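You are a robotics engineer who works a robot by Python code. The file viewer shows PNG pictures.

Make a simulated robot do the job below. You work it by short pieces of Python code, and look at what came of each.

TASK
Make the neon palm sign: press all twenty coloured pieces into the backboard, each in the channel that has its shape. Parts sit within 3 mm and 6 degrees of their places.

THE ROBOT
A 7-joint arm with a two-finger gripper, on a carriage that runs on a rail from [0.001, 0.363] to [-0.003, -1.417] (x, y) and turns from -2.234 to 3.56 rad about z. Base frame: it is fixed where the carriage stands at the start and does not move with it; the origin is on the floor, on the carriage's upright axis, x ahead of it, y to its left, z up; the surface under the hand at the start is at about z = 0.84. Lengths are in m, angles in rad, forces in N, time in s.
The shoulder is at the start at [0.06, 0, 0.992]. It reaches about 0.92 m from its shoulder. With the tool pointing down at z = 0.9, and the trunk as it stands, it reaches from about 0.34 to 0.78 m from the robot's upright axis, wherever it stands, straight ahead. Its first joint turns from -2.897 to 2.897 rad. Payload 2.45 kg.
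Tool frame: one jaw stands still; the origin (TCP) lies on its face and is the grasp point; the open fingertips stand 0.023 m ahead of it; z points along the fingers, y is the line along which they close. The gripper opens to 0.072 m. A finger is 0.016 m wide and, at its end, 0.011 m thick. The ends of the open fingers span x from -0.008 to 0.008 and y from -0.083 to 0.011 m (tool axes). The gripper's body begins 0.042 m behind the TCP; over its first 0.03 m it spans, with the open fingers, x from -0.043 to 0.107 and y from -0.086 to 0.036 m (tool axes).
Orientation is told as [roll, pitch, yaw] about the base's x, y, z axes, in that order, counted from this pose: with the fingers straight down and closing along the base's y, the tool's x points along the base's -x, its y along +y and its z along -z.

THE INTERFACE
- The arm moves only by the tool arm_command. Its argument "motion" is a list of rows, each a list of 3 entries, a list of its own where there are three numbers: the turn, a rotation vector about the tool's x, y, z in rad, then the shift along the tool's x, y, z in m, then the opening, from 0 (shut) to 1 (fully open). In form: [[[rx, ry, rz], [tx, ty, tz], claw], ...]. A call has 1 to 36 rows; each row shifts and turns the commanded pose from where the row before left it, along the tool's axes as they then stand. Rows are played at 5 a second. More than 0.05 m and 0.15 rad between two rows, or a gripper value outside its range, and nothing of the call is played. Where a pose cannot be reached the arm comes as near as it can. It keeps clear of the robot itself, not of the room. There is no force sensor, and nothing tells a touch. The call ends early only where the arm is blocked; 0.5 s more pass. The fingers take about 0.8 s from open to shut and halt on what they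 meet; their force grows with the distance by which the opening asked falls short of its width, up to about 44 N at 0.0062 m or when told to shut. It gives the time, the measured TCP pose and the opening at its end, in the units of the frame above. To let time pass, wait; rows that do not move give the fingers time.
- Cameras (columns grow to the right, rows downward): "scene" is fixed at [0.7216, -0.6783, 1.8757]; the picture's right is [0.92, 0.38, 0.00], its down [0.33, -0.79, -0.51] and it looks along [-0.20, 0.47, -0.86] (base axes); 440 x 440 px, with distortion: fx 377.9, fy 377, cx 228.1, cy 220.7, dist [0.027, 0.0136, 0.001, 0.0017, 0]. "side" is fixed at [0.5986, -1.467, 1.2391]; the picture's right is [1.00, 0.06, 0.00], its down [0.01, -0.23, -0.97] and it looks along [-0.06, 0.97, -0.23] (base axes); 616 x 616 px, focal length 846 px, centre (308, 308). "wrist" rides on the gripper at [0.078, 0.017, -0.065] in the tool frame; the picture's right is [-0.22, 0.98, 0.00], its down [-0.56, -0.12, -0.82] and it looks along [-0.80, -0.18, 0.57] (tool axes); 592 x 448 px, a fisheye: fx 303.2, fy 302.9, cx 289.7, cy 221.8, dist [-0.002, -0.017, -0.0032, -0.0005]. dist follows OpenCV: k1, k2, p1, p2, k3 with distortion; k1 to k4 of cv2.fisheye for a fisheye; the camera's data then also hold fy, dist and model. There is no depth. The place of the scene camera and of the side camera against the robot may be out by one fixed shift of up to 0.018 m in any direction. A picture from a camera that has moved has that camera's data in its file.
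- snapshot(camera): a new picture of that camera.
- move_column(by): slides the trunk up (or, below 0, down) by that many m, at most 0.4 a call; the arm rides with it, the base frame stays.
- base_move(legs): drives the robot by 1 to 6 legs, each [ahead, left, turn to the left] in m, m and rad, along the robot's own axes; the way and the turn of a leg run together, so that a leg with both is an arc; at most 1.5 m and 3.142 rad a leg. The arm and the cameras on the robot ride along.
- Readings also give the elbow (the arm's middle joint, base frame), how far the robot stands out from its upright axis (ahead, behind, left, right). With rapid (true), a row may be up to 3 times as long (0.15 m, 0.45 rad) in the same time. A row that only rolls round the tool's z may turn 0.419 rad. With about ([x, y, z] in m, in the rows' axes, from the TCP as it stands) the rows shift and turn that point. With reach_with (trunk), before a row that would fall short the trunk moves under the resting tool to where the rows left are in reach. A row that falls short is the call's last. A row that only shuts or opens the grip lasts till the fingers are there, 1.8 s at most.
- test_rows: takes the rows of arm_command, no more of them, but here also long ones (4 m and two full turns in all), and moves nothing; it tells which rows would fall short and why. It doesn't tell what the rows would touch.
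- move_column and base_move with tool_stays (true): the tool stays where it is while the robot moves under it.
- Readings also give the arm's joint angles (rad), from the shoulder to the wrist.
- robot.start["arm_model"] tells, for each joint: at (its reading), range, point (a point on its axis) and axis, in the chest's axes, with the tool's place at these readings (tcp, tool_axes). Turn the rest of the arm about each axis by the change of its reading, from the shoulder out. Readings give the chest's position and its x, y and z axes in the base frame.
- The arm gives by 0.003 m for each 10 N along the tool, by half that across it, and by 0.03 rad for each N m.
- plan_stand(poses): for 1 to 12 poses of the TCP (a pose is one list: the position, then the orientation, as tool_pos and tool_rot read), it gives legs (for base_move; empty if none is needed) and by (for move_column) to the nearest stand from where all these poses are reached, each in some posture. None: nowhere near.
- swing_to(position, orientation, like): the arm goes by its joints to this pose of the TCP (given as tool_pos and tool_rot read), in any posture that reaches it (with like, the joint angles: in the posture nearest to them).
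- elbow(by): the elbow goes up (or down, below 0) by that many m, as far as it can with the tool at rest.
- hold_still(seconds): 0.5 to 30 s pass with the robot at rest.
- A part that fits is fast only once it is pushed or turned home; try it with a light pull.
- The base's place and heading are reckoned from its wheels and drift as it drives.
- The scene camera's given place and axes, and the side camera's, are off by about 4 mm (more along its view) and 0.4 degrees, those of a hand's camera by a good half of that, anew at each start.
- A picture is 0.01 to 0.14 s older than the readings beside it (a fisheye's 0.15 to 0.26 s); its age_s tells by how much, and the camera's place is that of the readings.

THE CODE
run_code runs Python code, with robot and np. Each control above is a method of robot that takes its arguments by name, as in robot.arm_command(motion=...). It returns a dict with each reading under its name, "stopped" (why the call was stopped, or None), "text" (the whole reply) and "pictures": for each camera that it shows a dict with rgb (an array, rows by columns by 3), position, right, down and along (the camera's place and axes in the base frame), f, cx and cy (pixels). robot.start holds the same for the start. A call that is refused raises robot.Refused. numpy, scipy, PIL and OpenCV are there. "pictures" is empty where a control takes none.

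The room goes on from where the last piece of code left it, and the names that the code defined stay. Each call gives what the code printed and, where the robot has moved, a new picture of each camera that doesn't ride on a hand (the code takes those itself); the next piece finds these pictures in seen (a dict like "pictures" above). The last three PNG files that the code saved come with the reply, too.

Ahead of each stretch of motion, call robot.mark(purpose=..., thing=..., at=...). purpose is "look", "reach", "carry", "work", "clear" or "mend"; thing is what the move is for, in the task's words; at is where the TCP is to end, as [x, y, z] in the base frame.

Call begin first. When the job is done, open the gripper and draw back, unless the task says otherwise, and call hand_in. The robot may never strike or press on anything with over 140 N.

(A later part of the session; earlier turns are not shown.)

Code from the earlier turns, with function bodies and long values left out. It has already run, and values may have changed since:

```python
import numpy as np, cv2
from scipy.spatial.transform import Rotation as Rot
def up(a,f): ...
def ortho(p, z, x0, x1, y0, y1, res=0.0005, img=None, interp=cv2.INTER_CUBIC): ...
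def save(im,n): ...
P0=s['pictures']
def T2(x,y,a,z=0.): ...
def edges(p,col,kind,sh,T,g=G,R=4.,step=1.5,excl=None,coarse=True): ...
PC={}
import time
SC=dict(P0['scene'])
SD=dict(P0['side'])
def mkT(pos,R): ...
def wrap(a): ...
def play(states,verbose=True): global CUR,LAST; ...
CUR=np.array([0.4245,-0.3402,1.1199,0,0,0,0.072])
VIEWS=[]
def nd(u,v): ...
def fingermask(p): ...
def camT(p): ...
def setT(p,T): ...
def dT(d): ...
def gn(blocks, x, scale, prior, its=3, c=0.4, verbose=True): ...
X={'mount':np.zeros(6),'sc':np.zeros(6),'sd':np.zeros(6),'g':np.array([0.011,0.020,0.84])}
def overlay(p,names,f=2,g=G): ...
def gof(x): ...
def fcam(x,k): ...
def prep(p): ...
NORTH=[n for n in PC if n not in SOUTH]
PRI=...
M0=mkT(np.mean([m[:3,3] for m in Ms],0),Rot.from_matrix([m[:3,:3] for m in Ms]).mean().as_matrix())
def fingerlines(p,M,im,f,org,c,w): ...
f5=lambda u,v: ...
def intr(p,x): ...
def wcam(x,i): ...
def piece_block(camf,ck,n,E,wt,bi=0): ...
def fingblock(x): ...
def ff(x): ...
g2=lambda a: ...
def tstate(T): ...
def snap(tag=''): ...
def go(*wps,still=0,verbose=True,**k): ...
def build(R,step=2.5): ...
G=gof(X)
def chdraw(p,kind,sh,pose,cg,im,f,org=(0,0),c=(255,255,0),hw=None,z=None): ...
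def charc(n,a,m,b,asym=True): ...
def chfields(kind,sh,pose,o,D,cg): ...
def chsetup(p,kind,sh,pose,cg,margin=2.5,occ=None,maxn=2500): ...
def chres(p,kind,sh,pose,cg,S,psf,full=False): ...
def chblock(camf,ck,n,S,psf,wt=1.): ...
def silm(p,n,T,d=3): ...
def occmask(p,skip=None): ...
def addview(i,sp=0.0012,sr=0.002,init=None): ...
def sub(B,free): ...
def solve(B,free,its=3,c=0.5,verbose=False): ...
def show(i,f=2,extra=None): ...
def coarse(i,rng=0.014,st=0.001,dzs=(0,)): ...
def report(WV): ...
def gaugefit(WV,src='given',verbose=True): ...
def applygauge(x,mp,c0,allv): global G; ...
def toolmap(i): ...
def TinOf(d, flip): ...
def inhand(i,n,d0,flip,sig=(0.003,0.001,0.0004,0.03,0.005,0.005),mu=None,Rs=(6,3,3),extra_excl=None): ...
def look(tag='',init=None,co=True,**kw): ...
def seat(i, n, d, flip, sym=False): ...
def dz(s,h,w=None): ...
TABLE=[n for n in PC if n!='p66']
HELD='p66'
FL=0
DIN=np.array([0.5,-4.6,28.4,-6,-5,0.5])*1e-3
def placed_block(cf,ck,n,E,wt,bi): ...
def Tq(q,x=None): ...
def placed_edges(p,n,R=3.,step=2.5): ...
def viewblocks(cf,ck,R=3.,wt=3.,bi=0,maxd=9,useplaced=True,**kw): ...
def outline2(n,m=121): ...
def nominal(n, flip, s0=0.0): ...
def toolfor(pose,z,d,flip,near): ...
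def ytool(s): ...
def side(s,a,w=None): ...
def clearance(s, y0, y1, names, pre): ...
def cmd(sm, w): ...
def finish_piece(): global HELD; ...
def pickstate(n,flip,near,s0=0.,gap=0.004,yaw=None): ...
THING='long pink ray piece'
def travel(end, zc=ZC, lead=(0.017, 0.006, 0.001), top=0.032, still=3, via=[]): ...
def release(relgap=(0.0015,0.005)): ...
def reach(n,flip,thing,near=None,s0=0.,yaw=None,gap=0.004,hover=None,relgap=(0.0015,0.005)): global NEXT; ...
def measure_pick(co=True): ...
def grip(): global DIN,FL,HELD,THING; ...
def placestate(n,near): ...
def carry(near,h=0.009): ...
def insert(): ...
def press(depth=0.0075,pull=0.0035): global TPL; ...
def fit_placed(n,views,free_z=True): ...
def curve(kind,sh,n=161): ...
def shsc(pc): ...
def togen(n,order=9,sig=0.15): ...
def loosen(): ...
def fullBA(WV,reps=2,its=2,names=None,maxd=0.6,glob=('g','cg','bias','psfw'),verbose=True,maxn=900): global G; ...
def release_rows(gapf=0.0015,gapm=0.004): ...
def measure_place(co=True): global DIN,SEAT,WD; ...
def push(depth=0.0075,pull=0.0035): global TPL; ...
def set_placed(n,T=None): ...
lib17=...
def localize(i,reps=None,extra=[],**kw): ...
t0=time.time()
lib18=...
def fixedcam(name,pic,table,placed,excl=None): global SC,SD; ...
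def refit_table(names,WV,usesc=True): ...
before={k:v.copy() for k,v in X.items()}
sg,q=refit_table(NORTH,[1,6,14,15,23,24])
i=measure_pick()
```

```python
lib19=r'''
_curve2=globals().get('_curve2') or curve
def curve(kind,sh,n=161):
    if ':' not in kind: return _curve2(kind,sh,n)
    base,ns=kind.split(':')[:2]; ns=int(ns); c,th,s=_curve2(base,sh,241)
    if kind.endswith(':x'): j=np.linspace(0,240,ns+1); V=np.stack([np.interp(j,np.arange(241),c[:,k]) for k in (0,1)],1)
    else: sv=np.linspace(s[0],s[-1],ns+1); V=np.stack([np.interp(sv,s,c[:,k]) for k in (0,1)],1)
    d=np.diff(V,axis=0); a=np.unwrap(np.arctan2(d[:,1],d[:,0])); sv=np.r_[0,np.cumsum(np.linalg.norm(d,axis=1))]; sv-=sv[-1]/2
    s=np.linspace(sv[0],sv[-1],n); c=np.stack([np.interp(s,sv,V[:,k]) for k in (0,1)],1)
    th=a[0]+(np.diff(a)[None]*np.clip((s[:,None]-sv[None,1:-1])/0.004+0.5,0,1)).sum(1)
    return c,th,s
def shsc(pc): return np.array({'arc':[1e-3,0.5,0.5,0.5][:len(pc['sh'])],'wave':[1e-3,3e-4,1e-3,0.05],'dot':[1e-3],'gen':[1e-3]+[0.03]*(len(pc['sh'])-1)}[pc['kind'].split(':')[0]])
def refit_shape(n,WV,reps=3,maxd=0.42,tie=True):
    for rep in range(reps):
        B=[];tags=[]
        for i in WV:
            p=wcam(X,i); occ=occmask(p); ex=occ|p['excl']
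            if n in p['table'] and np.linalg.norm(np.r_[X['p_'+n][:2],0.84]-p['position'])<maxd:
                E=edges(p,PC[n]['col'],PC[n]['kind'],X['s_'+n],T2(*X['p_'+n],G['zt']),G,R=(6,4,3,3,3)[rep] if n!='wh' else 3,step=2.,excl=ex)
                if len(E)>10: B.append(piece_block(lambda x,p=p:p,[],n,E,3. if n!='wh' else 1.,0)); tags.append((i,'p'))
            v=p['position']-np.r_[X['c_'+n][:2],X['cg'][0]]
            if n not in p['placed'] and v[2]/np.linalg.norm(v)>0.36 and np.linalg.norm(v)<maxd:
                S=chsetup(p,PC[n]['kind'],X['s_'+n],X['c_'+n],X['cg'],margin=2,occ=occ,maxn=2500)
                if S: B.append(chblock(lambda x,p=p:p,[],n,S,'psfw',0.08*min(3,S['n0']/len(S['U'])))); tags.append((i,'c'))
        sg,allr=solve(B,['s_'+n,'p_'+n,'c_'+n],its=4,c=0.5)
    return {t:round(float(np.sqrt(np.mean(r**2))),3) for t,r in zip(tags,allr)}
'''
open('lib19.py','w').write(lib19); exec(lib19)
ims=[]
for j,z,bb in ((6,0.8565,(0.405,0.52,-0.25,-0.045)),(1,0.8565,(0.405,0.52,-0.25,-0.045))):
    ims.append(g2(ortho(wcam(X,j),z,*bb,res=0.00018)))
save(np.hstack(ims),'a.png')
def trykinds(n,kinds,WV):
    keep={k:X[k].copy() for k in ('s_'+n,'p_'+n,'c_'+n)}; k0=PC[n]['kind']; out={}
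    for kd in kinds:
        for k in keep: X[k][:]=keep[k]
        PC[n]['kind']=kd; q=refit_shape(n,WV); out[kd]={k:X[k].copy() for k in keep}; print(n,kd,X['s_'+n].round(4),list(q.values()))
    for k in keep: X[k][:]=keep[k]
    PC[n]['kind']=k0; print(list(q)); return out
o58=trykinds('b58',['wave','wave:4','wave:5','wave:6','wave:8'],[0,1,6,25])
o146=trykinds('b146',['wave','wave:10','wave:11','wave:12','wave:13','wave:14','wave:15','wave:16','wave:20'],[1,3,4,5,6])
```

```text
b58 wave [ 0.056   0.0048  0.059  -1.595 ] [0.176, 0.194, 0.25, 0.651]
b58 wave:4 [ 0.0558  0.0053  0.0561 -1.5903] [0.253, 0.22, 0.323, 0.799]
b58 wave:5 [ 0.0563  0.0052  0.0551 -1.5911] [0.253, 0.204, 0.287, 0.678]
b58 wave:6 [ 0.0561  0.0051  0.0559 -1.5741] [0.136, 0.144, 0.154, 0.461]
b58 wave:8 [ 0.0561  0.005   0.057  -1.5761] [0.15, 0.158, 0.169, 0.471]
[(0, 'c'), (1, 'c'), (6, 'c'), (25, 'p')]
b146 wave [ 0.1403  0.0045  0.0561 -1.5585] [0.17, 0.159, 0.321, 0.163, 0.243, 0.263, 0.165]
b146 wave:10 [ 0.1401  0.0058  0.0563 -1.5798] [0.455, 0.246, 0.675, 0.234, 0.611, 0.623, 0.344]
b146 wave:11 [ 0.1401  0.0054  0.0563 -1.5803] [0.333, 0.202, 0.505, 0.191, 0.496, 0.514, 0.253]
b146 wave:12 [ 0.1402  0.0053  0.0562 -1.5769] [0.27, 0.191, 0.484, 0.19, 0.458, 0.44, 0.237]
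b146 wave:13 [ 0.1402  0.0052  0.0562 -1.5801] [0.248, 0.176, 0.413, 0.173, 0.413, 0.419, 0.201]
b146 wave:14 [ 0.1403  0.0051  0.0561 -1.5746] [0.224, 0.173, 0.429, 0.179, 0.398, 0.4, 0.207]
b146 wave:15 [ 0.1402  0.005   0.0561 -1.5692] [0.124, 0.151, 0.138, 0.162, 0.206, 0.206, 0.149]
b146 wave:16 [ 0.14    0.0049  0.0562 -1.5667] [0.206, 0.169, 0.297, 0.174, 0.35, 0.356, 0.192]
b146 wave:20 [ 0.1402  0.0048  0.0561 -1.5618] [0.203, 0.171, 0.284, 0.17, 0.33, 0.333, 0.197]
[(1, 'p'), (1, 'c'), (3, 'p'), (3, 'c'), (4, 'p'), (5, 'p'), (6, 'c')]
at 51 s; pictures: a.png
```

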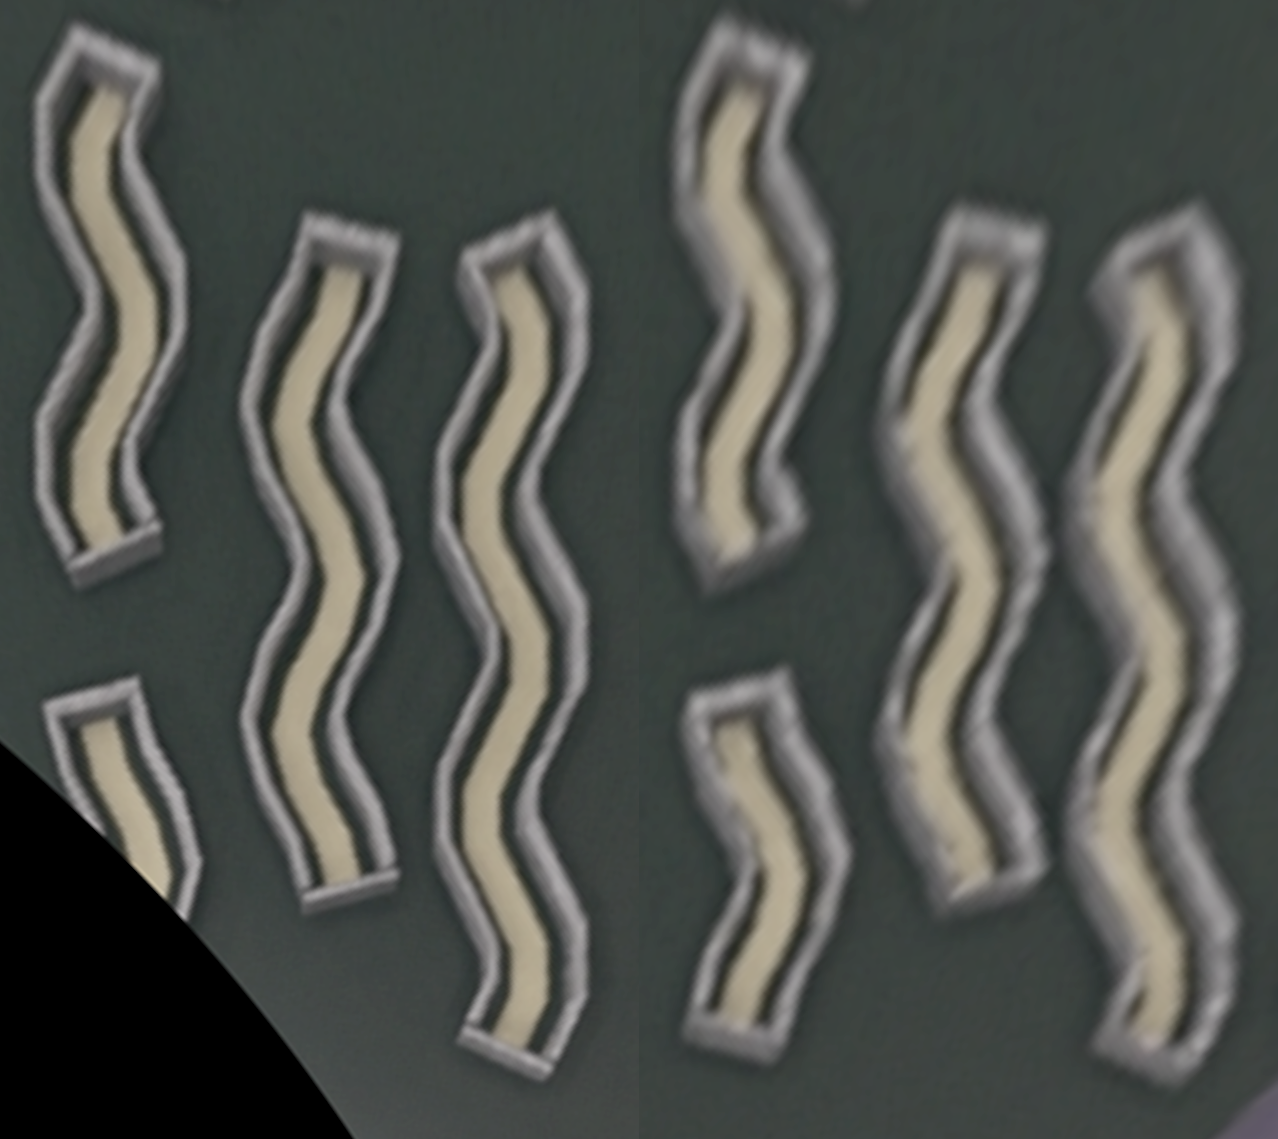

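```python
for n,ns in (('b58',6),('b146',15),('b120',12),('b88',9)):
    PC[n]['kind']='wave:%d'%ns; X['s_'+n][:]=[0.0561*ns/6,0.005,0.0561,-np.pi/2]; PRI['s_'+n]=(X['s_'+n].copy(),np.array([0.002,0.0003,0.0005,0.02]))
    print(n,refit_shape(n,[0,1,3,4,6,21,25]),X['s_'+n].round(4))
t0=time.time(); RES={}
RES['sun']=trykinds('sun',['arc','arc:9','arc:10','arc:11','arc:12'],[6,8,12,19])
RES['g1']=trykinds('g1',['arc','arc:9','arc:10','arc:11','arc:12','arc:10:x'],[3,4,6,14,17,19])
RES['g4']=trykinds('g4',['arc','arc:6','arc:7','arc:8'],[1,14,15,21])
RES['wh']=trykinds('wh',['gen','gen:8','gen:9','gen:10','gen:12'],[0,7,8,17,19,20])
print(time.time()-t0)
```

```text
b58 {(0, 'c'): 0.135, (1, 'c'): 0.144, (6, 'c'): 0.155, (25, 'p'): 0.454} [ 0.0561  0.0051  0.056  -1.574 ]
b146 {(0, 'p'): 0.249, (0, 'c'): 0.148, (1, 'p'): 0.117, (1, 'c'): 0.151, (3, 'p'): 0.266, (3, 'c'): 0.162, (4, 'p'): 0.198, (6, 'c'): 0.147} [ 0.1402  0.005   0.0561 -1.5718]
b120 {(0, 'c'): 0.16, (1, 'c'): 0.156, (3, 'c'): 0.165, (6, 'c'): 0.159} [ 0.1117  0.005   0.0562 -1.5734]
b88 {(0, 'c'): 0.157, (1, 'p'): 0.128, (1, 'c'): 0.169, (6, 'c'): 0.176, (21, 'p'): 0.154} [ 0.0838  0.005   0.0561 -1.5643]
sun arc [ 0.1253 27.8839] [0.179, 0.176, 0.157, 0.234]
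sun arc:9 [ 0.1263 27.5495] [0.188, 0.251, 0.276, 0.283]
sun arc:10 [ 0.1261 27.6274] [0.176, 0.235, 0.253, 0.255]
sun arc:11 [ 0.126  27.6999] [0.164, 0.243, 0.211, 0.252]
sun arc:12 [ 0.126  27.7163] [0.142, 0.139, 0.122, 0.201]
[(6, 'c'), (8, 'c'), (12, 'c'), (19, 'c')]
g1 arc [ 0.1413 13.3975  5.8829 -1.747 ] [0.154, 0.254, 0.318, 0.223, 0.562, 0.355]
g1 arc:9 [ 0.1414 13.3473  5.7135 -1.6933] [0.174, 0.211, 0.353, 0.217, 0.671, 0.407]
g1 arc:10 [ 0.1414 13.4374  5.7269 -1.4388] [0.163, 0.219, 0.346, 0.222, 0.631, 0.392]
g1 arc:11 [ 0.1414 13.4005  5.8297 -1.5422] [0.169, 0.223, 0.327, 0.219, 0.622, 0.365]
g1 arc:12 [ 0.1413 13.3078  5.8365 -1.943 ] [0.152, 0.221, 0.32, 0.209, 0.579, 0.384]
g1 arc:10:x [ 0.1414 13.4374  5.7269 -1.4388] [0.163, 0.219, 0.346, 0.222, 0.631, 0.392]
[(3, 'p'), (4, 'p'), (6, 'p'), (14, 'c'), (17, 'p'), (19, 'p')]
g4 arc [ 0.0894  9.9304 -4.9907 -1.0665] [0.468, 0.137, 0.138, 0.543]
g4 arc:6 [ 0.0895 10.0331 -4.7559 -0.312 ] [0.548, 0.161, 0.155, 0.484]
g4 arc:7 [ 0.0897 10.0882 -4.9486 -0.5759] [0.494, 0.13, 0.125, 0.397]
g4 arc:8 [ 0.0893 10.0829 -4.8936 -0.5182] [0.557, 0.152, 0.146, 0.492]
[(1, 'p'), (14, 'c'), (15, 'c'), (21, 'p')]
wh gen [ 0.0926  0.4062  0.0086  0.639   0.0352 -0.7859  0.0012  0.3345 -0.002  -0.0093] [0.345, 0.162, 0.39, 0.209, 0.322, 0.563, 0.193, 0.189]
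wh gen:8 [ 0.0945  0.4168  0.0019  0.6599  0.0227 -1.0506  0.0232  0.2535 -0.014  -0.0549] [0.38, 0.191, 0.409, 0.229, 0.413, 0.514, 0.213, 0.211]
wh gen:9 [ 0.094   0.4155  0.0022  0.6896 -0.0019 -0.9356 -0.0175  0.3315 -0.0301 -0.0234] [0.34, 0.179, 0.414, 0.226, 0.405, 0.576, 0.212, 0.208]
wh gen:10 [ 0.0938  0.4147  0.0151  0.6418  0.068  -0.9854  0.0709  0.2004  0.0618 -0.1258] [0.335, 0.177, 0.38, 0.218, 0.339, 0.533, 0.204, 0.384, 0.192]
wh gen:12 [ 0.0934  0.4147  0.0071  0.657   0.041  -0.9104  0.0318  0.2391  0.0119 -0.1063] [0.374, 0.16, 0.398, 0.211, 0.34, 0.529, 0.186, 0.183]
[(7, 'p'), (7, 'c'), (8, 'p'), (8, 'c'), (17, 'p'), (19, 'p'), (19, 'c'), (20, 'c')]
58.54270601272583
at 51 s; pictures: none, as the robot has not moved
```

```python
for n,kd in (('sun','arc:12'),('g4','arc:7'),('wh','gen:12')):
    PC[n]['kind']=kd
    for k,v in RES[n][kd].items(): X[k][:]=v
t0=time.time(); sg,tags,allr=fullBA([0,1,3,6,8,12,14,17,19,21,23,25],reps=2,its=3); print(time.time()-t0)
print(X['g'],X['cg'],X['bias'])
print([(t,round(float(np.sqrt(np.mean(r**2))),2)) for t,r in zip(tags,allr) if t[0] in (23,25)])
x_,mp,c0=gaugefit([0,3,6,8,12,14,17,19,21,23,25])
def remeasure(i):
    n=NEXT['n']; flip=NEXT['flip']; NEXT['d'],NEXT['wd']=nominal(n,flip,NEXT['s0']); Tt=toolmap(i)
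    want=toolfor(X['p_'+n],G['zt'],NEXT['d'],flip,CUR[3]); dl=want-tstate(Tt); dl[3]=wrap(dl[3]); dl[4:]=0; NEXT['dl']=dl; print('shift',(dl*1000).round(1),NEXT['d'],NEXT['wd'])
remeasure(25); save(show(25),'a.png')
```

```text
it 0 n 142225 med 0.064 step 2.478
it 1 n 142225 med 0.063 step 0.513
it 2 n 142225 med 0.063 step 0.775
it 0 n 142390 med 0.063 step 0.521
it 1 n 142390 med 0.063 step 0.83
it 2 n 142390 med 0.063 step 0.351
55.55805325508118
[0.01176172 0.01953465 0.84093528] [ 0.85458896  0.0038876   0.00651435  0.00861596  0.00315467  0.00497259  0.00865771 -0.00002252] [-0.19162442 -0.         -0.        ]
[((23, 'p_g5'), 0.27), ((23, 'p_g7'), 0.19), ((23, 'p_sun'), 0.09), ((23, 'p_isl'), 0.19), ((23, 'p_y2'), 0.29), ((23, 'p_b58'), 0.35), ((23, 'c_p47'), 0.13), ((23, 'c_g1'), 0.24), ((23, 'c_g2'), 0.21), ((23, 'c_g3'), 0.3), ((23, 'c_g4'), 0.2), ((23, 'c_g5'), 0.22), ((23, 'c_g6'), 0.31), ((23, 'c_g7'), 0.18), ((23, 'c_y1'), 0.17), ((23, 'c_y2'), 0.18), ((23, 'c_wh'), 0.18), ((25, 'p_g5'), 0.17), ((25, 'p_g7'), 0.35), ((25, 'p_isl'), 0.14), ((25, 'p_y2'), 0.27), ((25, 'p_b58'), 0.32)]
given [-3.82 -0.12 -0.37 -2.8  -2.61 -1.28 -2.31 -3.57 -0.3   3.06 -3.01]
[[ 0.5 -0.7 -0.4 -0.3  0.2  0.2]
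 [-0.7  0.2  0.1  0.7  1.7  0.5]
 [-0.2 -0.5 -0.8  0.8  4.1 -0.9]
 [ 0.5  1.  -0.1  1.  -0.4 -0.3]
 [-0.  -0.4 -0.6 -1.4  0.1 -0.6]
 [ 0.1 -0.1  0.3 -0.7 -2.4 -0.3]
 [ 0.7  0.4  0.7 -2.6 -1.5  0.8]
 [-0.1 -0.1  0.4  0.4 -2.  -1.2]
 [-0.2  0.5  0.4  1.7  0.6  0.3]
 [-0.9 -0.2 -0.3  1.3 -0.8  0.1]
 [ 0.3 -0.2  0.3 -1.   0.6  1.1]]
shift [  1.6  -7.6 -30.2 -73.1   0.    0. ] [-0.00000316 -0.00219294  0.03        0.00062329  0.          0.        ] 0.014343248319090677
at 51 s; pictures: a.png
```

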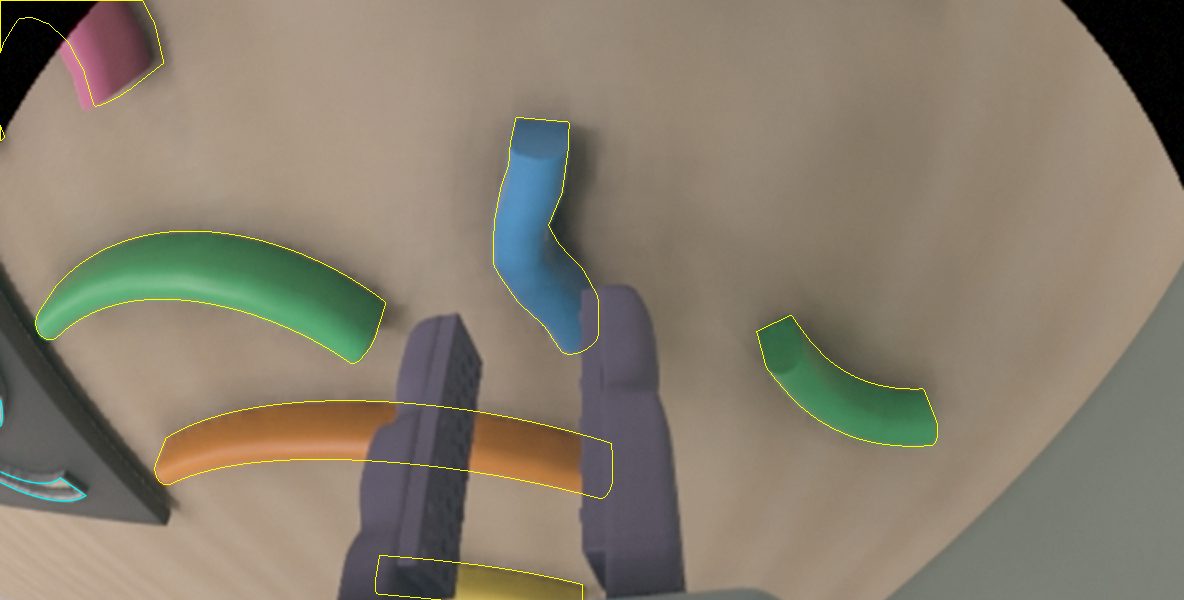

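```python
lib20=r'''
def grip():
    global HELD,FL,DIN,THING
    n=NEXT['n']; s1=CUR.copy(); s1[:6]+=NEXT['dl']; rows=[]; h=-NEXT['dl'][2]
    if h>0.01:
        w=NEXT['wd']+0.010; rows=[side(dz(s1,k),0.0035,w) for k in (h-0.006,h-0.016,0.005,0.001)]
    s1=side(s1,0.0007); s1[6]=NEXT['wd']+0.006; s2=s1.copy(); s2[6]=0
    play(rows+[s1,s2,s2]); HELD=n; FL=NEXT['flip']; DIN=NEXT['d'].copy(); THING=NEXT['thing']; TABLE.remove(n)
    i=look('gripped '+n,init=X['v%d'%NEXT['i']],co=False); mu=DIN.copy(); mu[2]=toolmap(i)[2,3]-G['zt']
    DIN,sg,q,E=inhand(i,n,mu,FL,sig=(0.003,0.001,0.0003,0.04 if n!='dot' else 0,0.004,0.004),Rs=(8,5,3,3)); VIEWS[i]['Tin']=TinOf(DIN,FL)
    print('   held',(DIN*1000).round(2),'+-',(sg*1000).round(2),q,'hz',round(mu[2]*1000,2)); return i
'''
open('lib20.py','w').write(lib20); exec(lib20)
i=grip(); save(show(i),'a.png')
```

```text
t 53.7 pos [0.5857, 0.4043, 0.8705] rot [0.001, 0.002, 0.161] w 0.0132 q [-0.644, 1.002, 0.026, 1.082, -0.368, 1.244, 0.164] stop None | off mm [1.6 0.5 0.7]
view 26 gripped b58 dv [ 1.7 -0.2 -0.5 -2.  -2.2  0.1] sg [0.16 0.03 0.1 ] {'p_g5': 0.2, 'p_g7': 0.37, 'p_isl': 0.19}
   map-cmd [ 0.8  2.9  1.9 -5.2  0.3  1.2]
   held [ 1.24 -2.3  30.66 86.14  1.94  2.17] +- [0.18 0.1  0.22 3.37 3.6  3.27] (68, 0.36) hz 30.71
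at 54 s; pictures: scene, side, a.png
```

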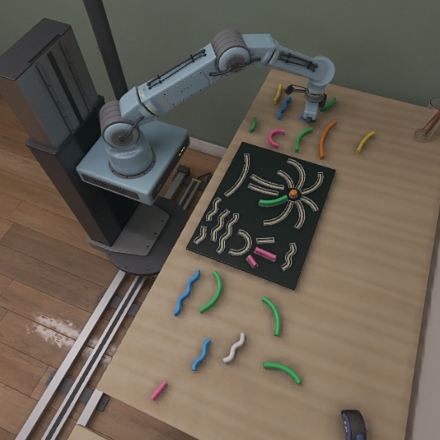

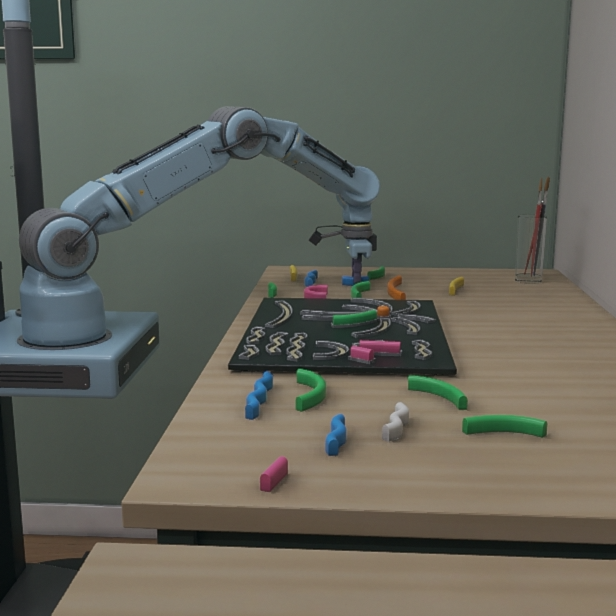

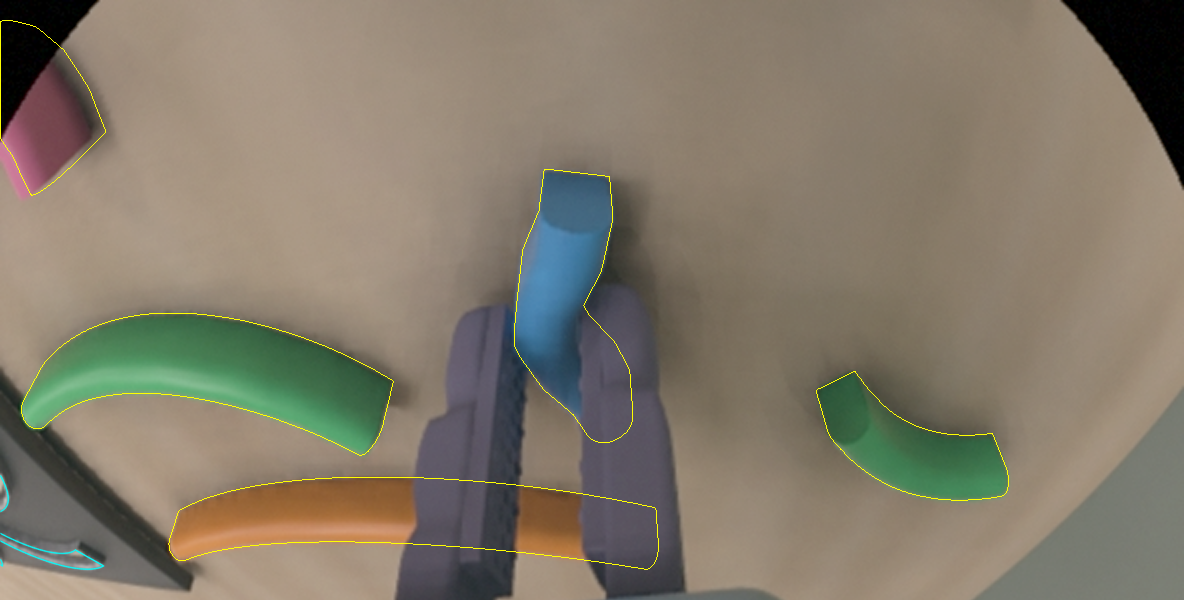

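```python
carry(1.65); i=measure_place(); save(show(i),'a.png')
```

```text
b58 place [ 0.4248 -0.2009  0.8852  1.6575  0.      0.    ] clear [(159.0, 'p35'), (128.6, 'p35')]
t 58.2 pos [0.4251, -0.2003, 0.8936] rot [-0.001, -0.003, 1.657] w 0.0132 q [0.78, 0.496, 0.349, 2.14, -0.478, 0.639, -2.021] stop None | off mm [1.3 1.4 0.2]
view 27 over b58 dv [ 1.   0.4 -0.1 -1.4  0.4  1.8] sg [0.07 0.04 0.08] {'c_p47': 0.14, 'c_sun': 0.16, 'c_b146': 0.24, 'c_b120': 0.24, 'c_b58': 0.19, 'q_p66': 0.24}
   map-cmd [ 1.7  0.7  0.9 -1.7 -1.1 -0.3]
   held [ 1.35 -2.26 30.52 95.47  3.18  2.43] (108, 0.44) change [ 0.11  0.05 -0.14  9.33  1.24  0.27]
   piece to channel: dx -0.68 dy 0.13 dz -9.17 mm, turn 8.3 mrad; tilt [-1.7 -4. ]
at 58 s; pictures: scene, side, a.png
```

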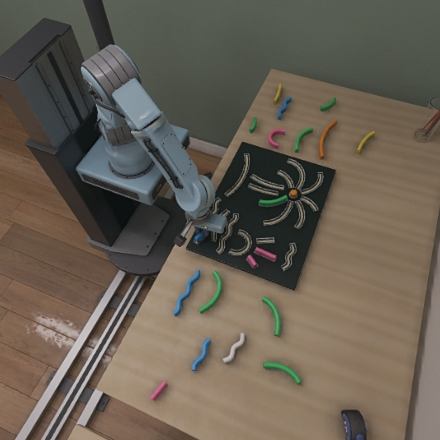

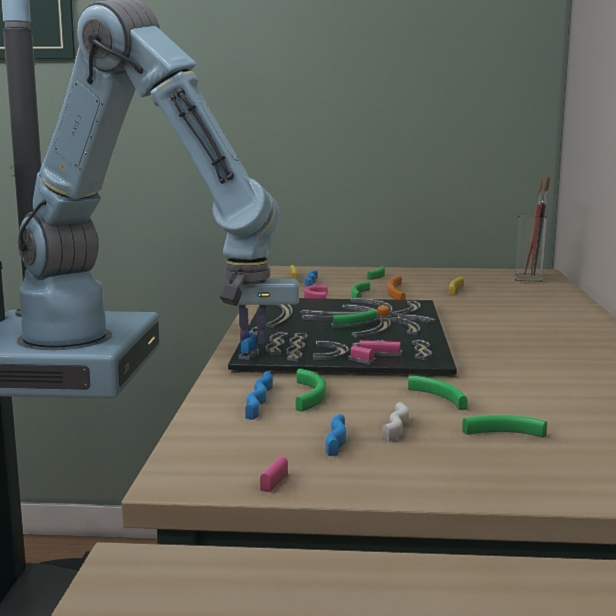

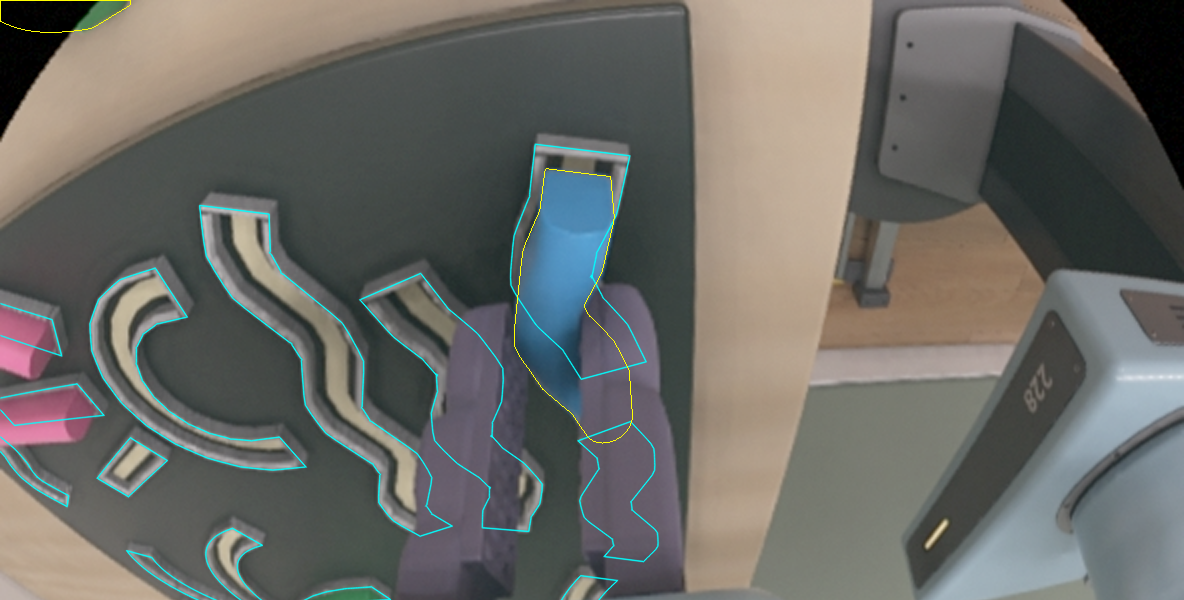

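```python
i,ok=push(); im1=show(i)
if ok:
    reach('b120',1,'middle blue wave piece',hover=0.03)
    i=measure_pick(); im1=np.vstack([im1,show(i)])
save(im1,'a.png')
```

```text
t 60.3 pos [0.423, -0.2007, 0.8883] rot [-0.003, 0.002, 1.664] w 0.0132 q [0.778, 0.506, 0.344, 2.145, -0.485, 0.621, -2.016] stop None | off mm [-0.1  0.9  0.5]
view 28 pull b58 dv [ 1.1 -1.6  2.   4.3 -1.9  1.4] sg [0.07 0.05 0.08] {'c_p47': 0.16, 'c_sun': 0.18, 'c_b146': 0.25, 'c_b120': 0.23, 'c_b58': 0.25, 'q_p66': 0.19}
   map-cmd [ 1.6  0.6 -1.5 -3.5 -0.9  4.5]
   piece to channel: dx 0.04 dy 0.30 dz -1.09 mm, turn 1.8 mrad; tilt [-6.4 -4.3]
   FAST 1.09
b120 pick [0.4799 0.4247 0.8709 1.5331 0.     0.    ] clear [(18.6, 'y1'), (44.1, 'y1')]
t 65.3 pos [0.4755, 0.4241, 0.8992] rot [0.003, -0.001, 1.534] w 0.0253 q [-0.583, 0.819, 0.361, 1.44, -0.62, 1.103, -0.805] stop None | off mm [ 0.6  0.  -0.9]
view 29 at b120 dv [ 2.1  2.5  0.6  0.1 -2.1  3.4] sg [0.11 0.06 0.11] {'p_g5': 0.56, 'p_g7': 0.27, 'p_isl': 0.24, 'p_y1': 0.65, 'p_b120': 1.13}
   map-cmd [ 0.8  2.6  2.2 -0.6  5.2 -0.1]
   in tool: map [ 1.8 -6.8 61.3 -2.4  5.2  0.1] seen [ 3.  -7.2 61.1  6.   4.8  0.5] (142, 0.38) wanted [ 0.  -2.2 30.  -1.8  0.   0. ]
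   shift [  4.6  -3.1 -31.1  -7.8   0.    0. ]
at 65 s; pictures: scene, side, a.png
```

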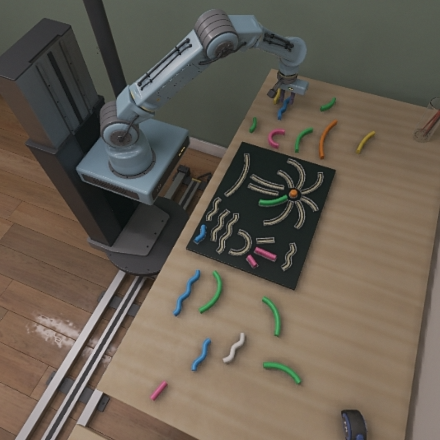

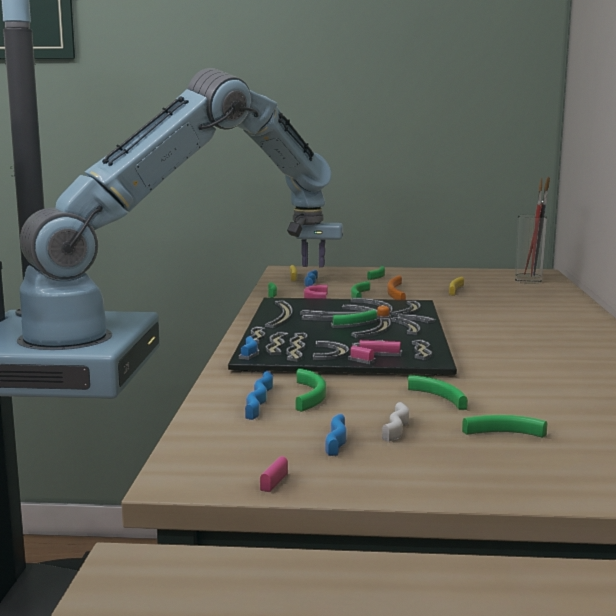

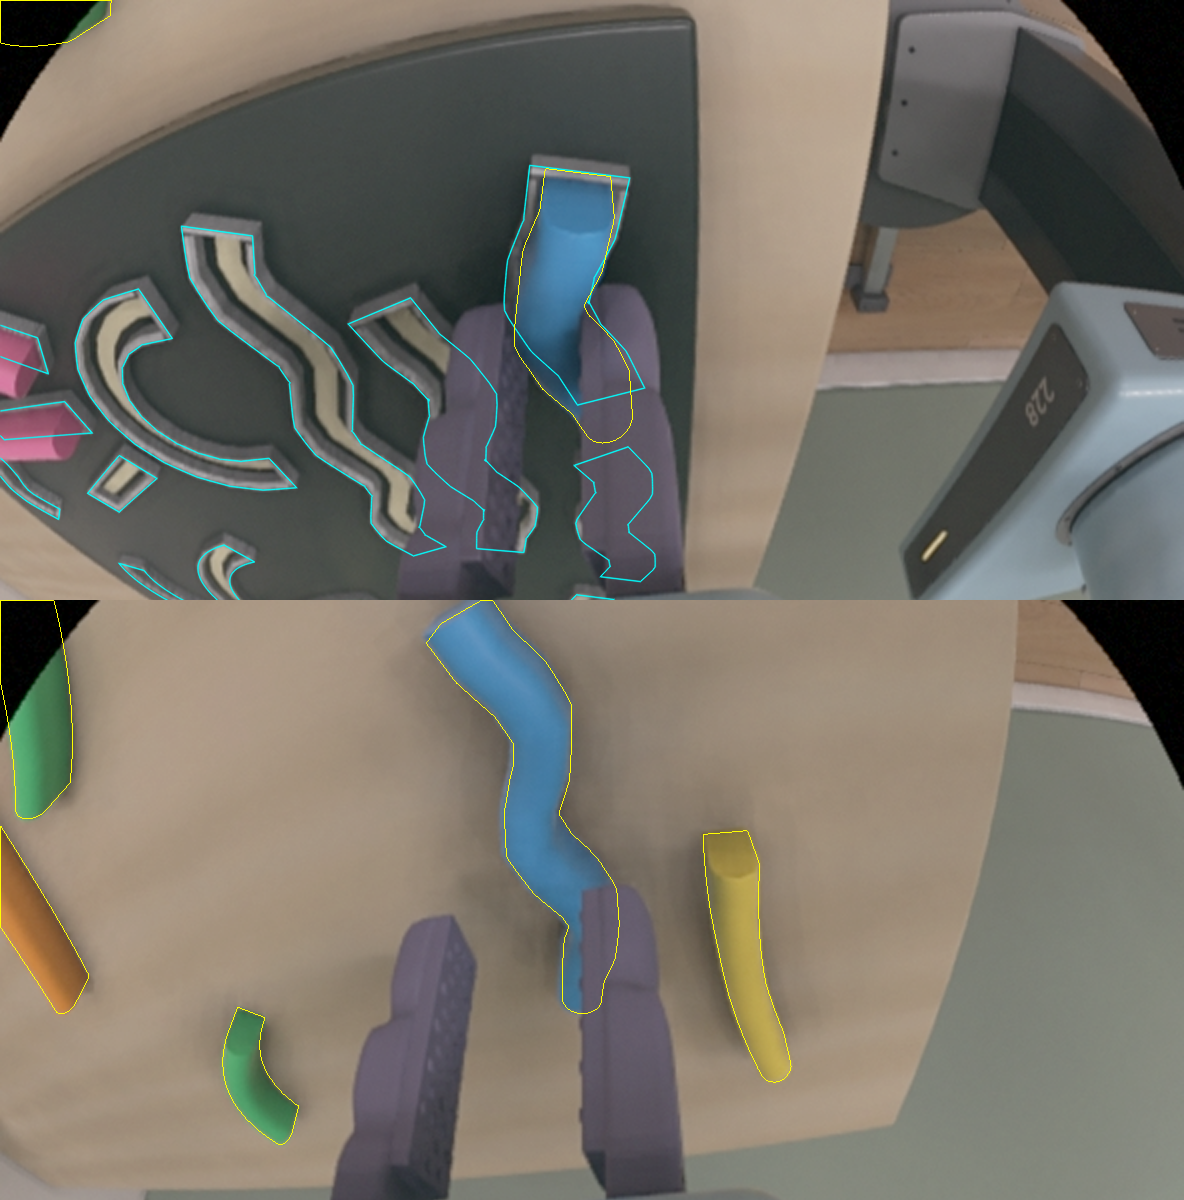

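```python
AM=robot.start['arm_model']
def FK(q,chest=(0,0,0.9916)):
    T=np.eye(4)
    for k in range(7):
        R=Rot.from_rotvec(np.array(AM['axis'][k])*(q[k]-AM['at'][k])).as_matrix(); p_=np.array(AM['point'][k]); T=T@mkT(p_-R@p_,R)
    T=T@mkT(AM['tcp'],np.array(AM['tool_axes']).T); T[:3,3]+=chest; return T
for j,v in enumerate(VIEWS):
    if j>=7:
        r=v['read']; zc=v['cur'][2]; g_=(camT(v)@np.linalg.inv(M0))[2,3]
        print(j,v['tag'].ljust(14),'vision %.1f given %.1f read %.1f FK %.1f'%tuple((np.array([toolmap(j)[2,3],g_,r['tool_pos'][2],FK(r['joint angles'],r['chest position'])[2,3]])-zc)*1000),'age',v['age_s'],'t',r['t'],'chest',r['chest position'])
save(up(seen['side']['rgb'][315:380,225:300],14),'a.png')
```

```text
7 hover ch p66   vision 1.2 given 1.5 read 1.3 FK -0.3 age 0.254 t 11.0 chest [-0.0008, 0.0002, 0.9916]
8 low p66        vision 0.5 given -0.3 read -1.2 FK -1.2 age 0.238 t 11.8 chest [-0.0009, 0.0002, 0.9916]
9 seat p66       vision 1.9 given 0.9 read 2.4 FK 0.3 age 0.238 t 12.9 chest [-0.0011, 0.0003, 0.9916]
10 press p66      vision 7.3 given 6.3 read 7.9 FK 5.7 age 0.238 t 13.8 chest [-0.0011, -0.0005, 0.9921]
11 pull p66       vision -2.5 given -3.5 read -1.9 FK -1.6 age 0.239 t 14.7 chest [0.0, -0.0002, 0.9926]
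12 at dot         vision 2.4 given 2.4 read 1.8 FK 1.9 age 0.239 t 17.9 chest [-0.0001, -0.0003, 0.9927]
13 gripped dot    vision 1.9 given 1.1 read 3.3 FK 2.7 age 0.239 t 18.8 chest [-0.0002, -0.0003, 0.9927]
14 over dot       vision 0.5 given 0.7 read 0.1 FK 0.7 age 0.24 t 22.1 chest [-0.0001, -0.0003, 0.9927]
15 in dot         vision 3.7 given 2.6 read 3.3 FK 3.3 age 0.241 t 23.4 chest [-0.0006, -0.0002, 0.9931]
16 pull dot       vision -2.5 given -3.6 read -2.8 FK -2.9 age 0.241 t 24.9 chest [-0.0002, 0.0004, 0.9922]
17 at p35         vision 1.3 given 1.2 read 1.0 FK 1.2 age 0.242 t 29.5 chest [-0.0006, 0.0005, 0.9924]
18 gripped p35    vision 1.2 given 1.3 read 0.6 FK 0.9 age 0.242 t 30.4 chest [-0.0006, 0.0005, 0.9924]
19 over p35       vision 0.0 given 0.4 read -0.1 FK -0.1 age 0.243 t 34.1 chest [-0.0006, 0.0005, 0.9924]
20 pull p35       vision -2.7 given -1.6 read -2.7 FK -2.8 age 0.244 t 36.2 chest [-0.0004, 0.0005, 0.9922]
21 at g4          vision 1.2 given 1.2 read 0.7 FK 1.7 age 0.245 t 40.4 chest [-0.0006, 0.0005, 0.9924]
22 gripped g4     vision 0.8 given 1.8 read -0.0 FK 0.1 age 0.245 t 41.1 chest [-0.0006, 0.0005, 0.9924]
23 over g4        vision 1.0 given 1.1 read 0.5 FK 1.0 age 0.246 t 45.2 chest [-0.0006, 0.0005, 0.9924]
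24 pull g4        vision -1.6 given -1.9 read -1.2 FK -1.4 age 0.246 t 47.3 chest [-0.0004, 0.0004, 0.9922]
25 at b58         vision 1.2 given 1.3 read 1.1 FK 1.3 age 0.247 t 51.4 chest [-0.0006, 0.0005, 0.9924]
26 gripped b58    vision 1.9 given 1.5 read 0.7 FK 1.6 age 0.248 t 53.7 chest [-0.0006, 0.0005, 0.9924]
27 over b58       vision 0.9 given 0.4 read 0.2 FK 0.6 age 0.249 t 58.2 chest [-0.0006, 0.0005, 0.9924]
28 pull b58       vision -1.5 given 1.3 read 0.5 FK 1.0 age 0.249 t 60.3 chest [-0.0006, 0.0005, 0.9924]
29 at b120        vision 2.2 given 0.5 read -0.9 FK 0.2 age 0.251 t 65.3 chest [-0.0006, 0.0005, 0.9924]
at 65 s; pictures: a.png
```

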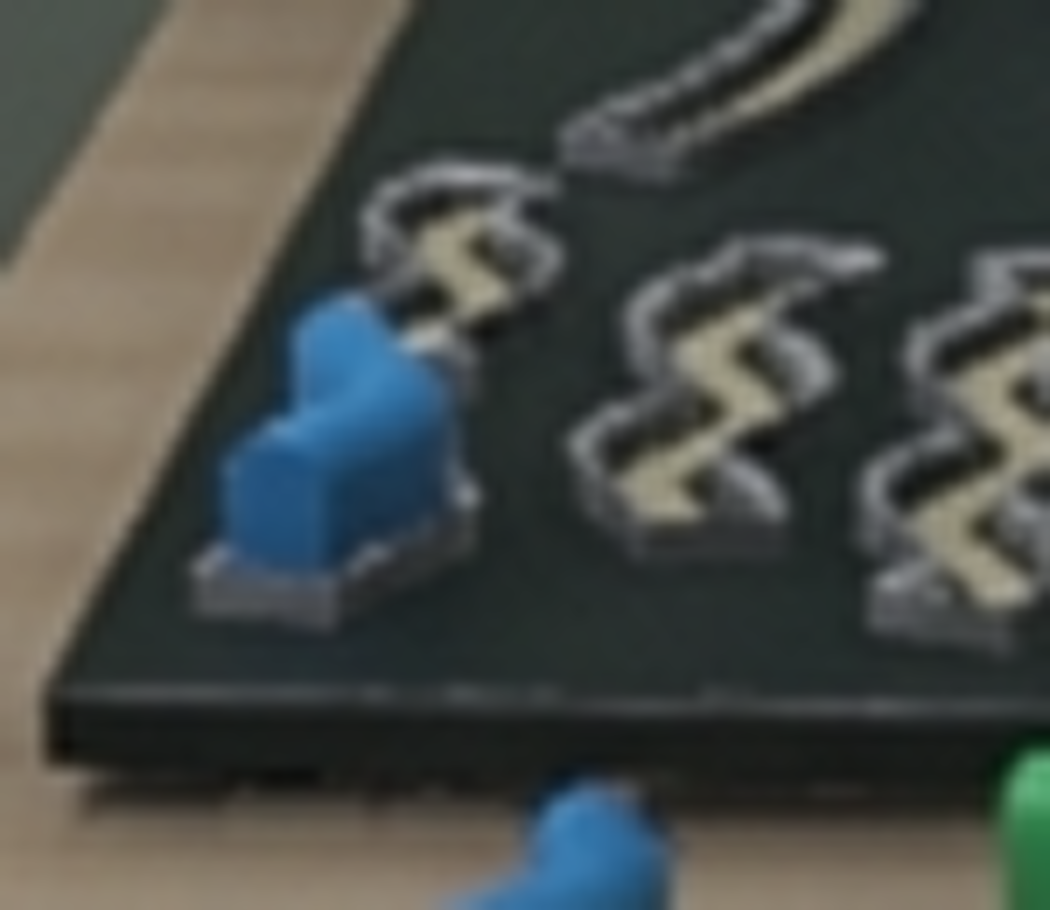

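```python
A=P0['scene']['rgb'][130:300,175:345]; Bn=seen['scene']['rgb'][130:300,175:345]
save(np.hstack([up(Bn,5),up(nd(A,Bn),5)]),'b.png')
i=grip(); im1=show(i)
carry(1.57); i=measure_place(); save(np.vstack([im1,show(i)]),'a.png')
```

```text
t 67.5 pos [0.4799, 0.4223, 0.8702] rot [-0.002, -0.004, 1.525] w 0.0131 q [-0.581, 0.859, 0.347, 1.461, -0.616, 1.025, -0.764] stop None | off mm [1.1 1.3 1.2]
view 30 gripped b120 dv [ 1.5  2.7  1.8 -0.1  2.9  1.8] sg [0.21 0.09 0.14] {'p_g7': 0.35, 'p_isl': 0.3, 'p_y1': 0.9}
   map-cmd [ 1.2  2.1  2.5  1.4 -1.1 -3.2]
   held [-0.79 -2.27 30.08 25.5  -3.78  2.87] +- [0.24 0.11 0.23 2.58 3.55 2.9 ] (95, 0.42) hz 30.56
b120 place [ 0.46   -0.1485  0.8847  1.596   0.      0.    ] clear [(24.6, 'b58'), (45.5, 'b58')]
t 71.6 pos [0.4573, -0.1472, 0.8944] rot [-0.005, 0.004, 1.596] w 0.0131 q [0.632, 0.508, 0.351, 2.112, -0.487, 0.656, -1.813] stop None | off mm [-1.7  2.1  1.5]
view 31 over b120 dv [ 0.4  1.4 -0.7  0.1 -1.   0.3] sg [0.05 0.04 0.04] {'c_p47': 0.15, 'c_g5': 0.17, 'c_sun': 0.17, 'c_y1': 0.37, 'c_b146': 0.18, 'c_b88': 0.2, 'c_wh': 0.2, 'c_b120': 0.25, 'q_p66': 0.4, 'q_b58': 1.45}
   map-cmd [ 0.1  1.3  2.4 -3.3 -5.5  3.5]
   held [ 0.33 -2.12 29.54 24.77 -8.11  8.8 ] (170, 0.52) change [ 1.12  0.15 -0.54 -0.73 -4.33  5.93]
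   piece to channel: dx 0.78 dy 0.41 dz -10.97 mm, turn 2.9 mrad; tilt [-10.5   1.1]
at 72 s; pictures: scene, side, b.png, a.png
```

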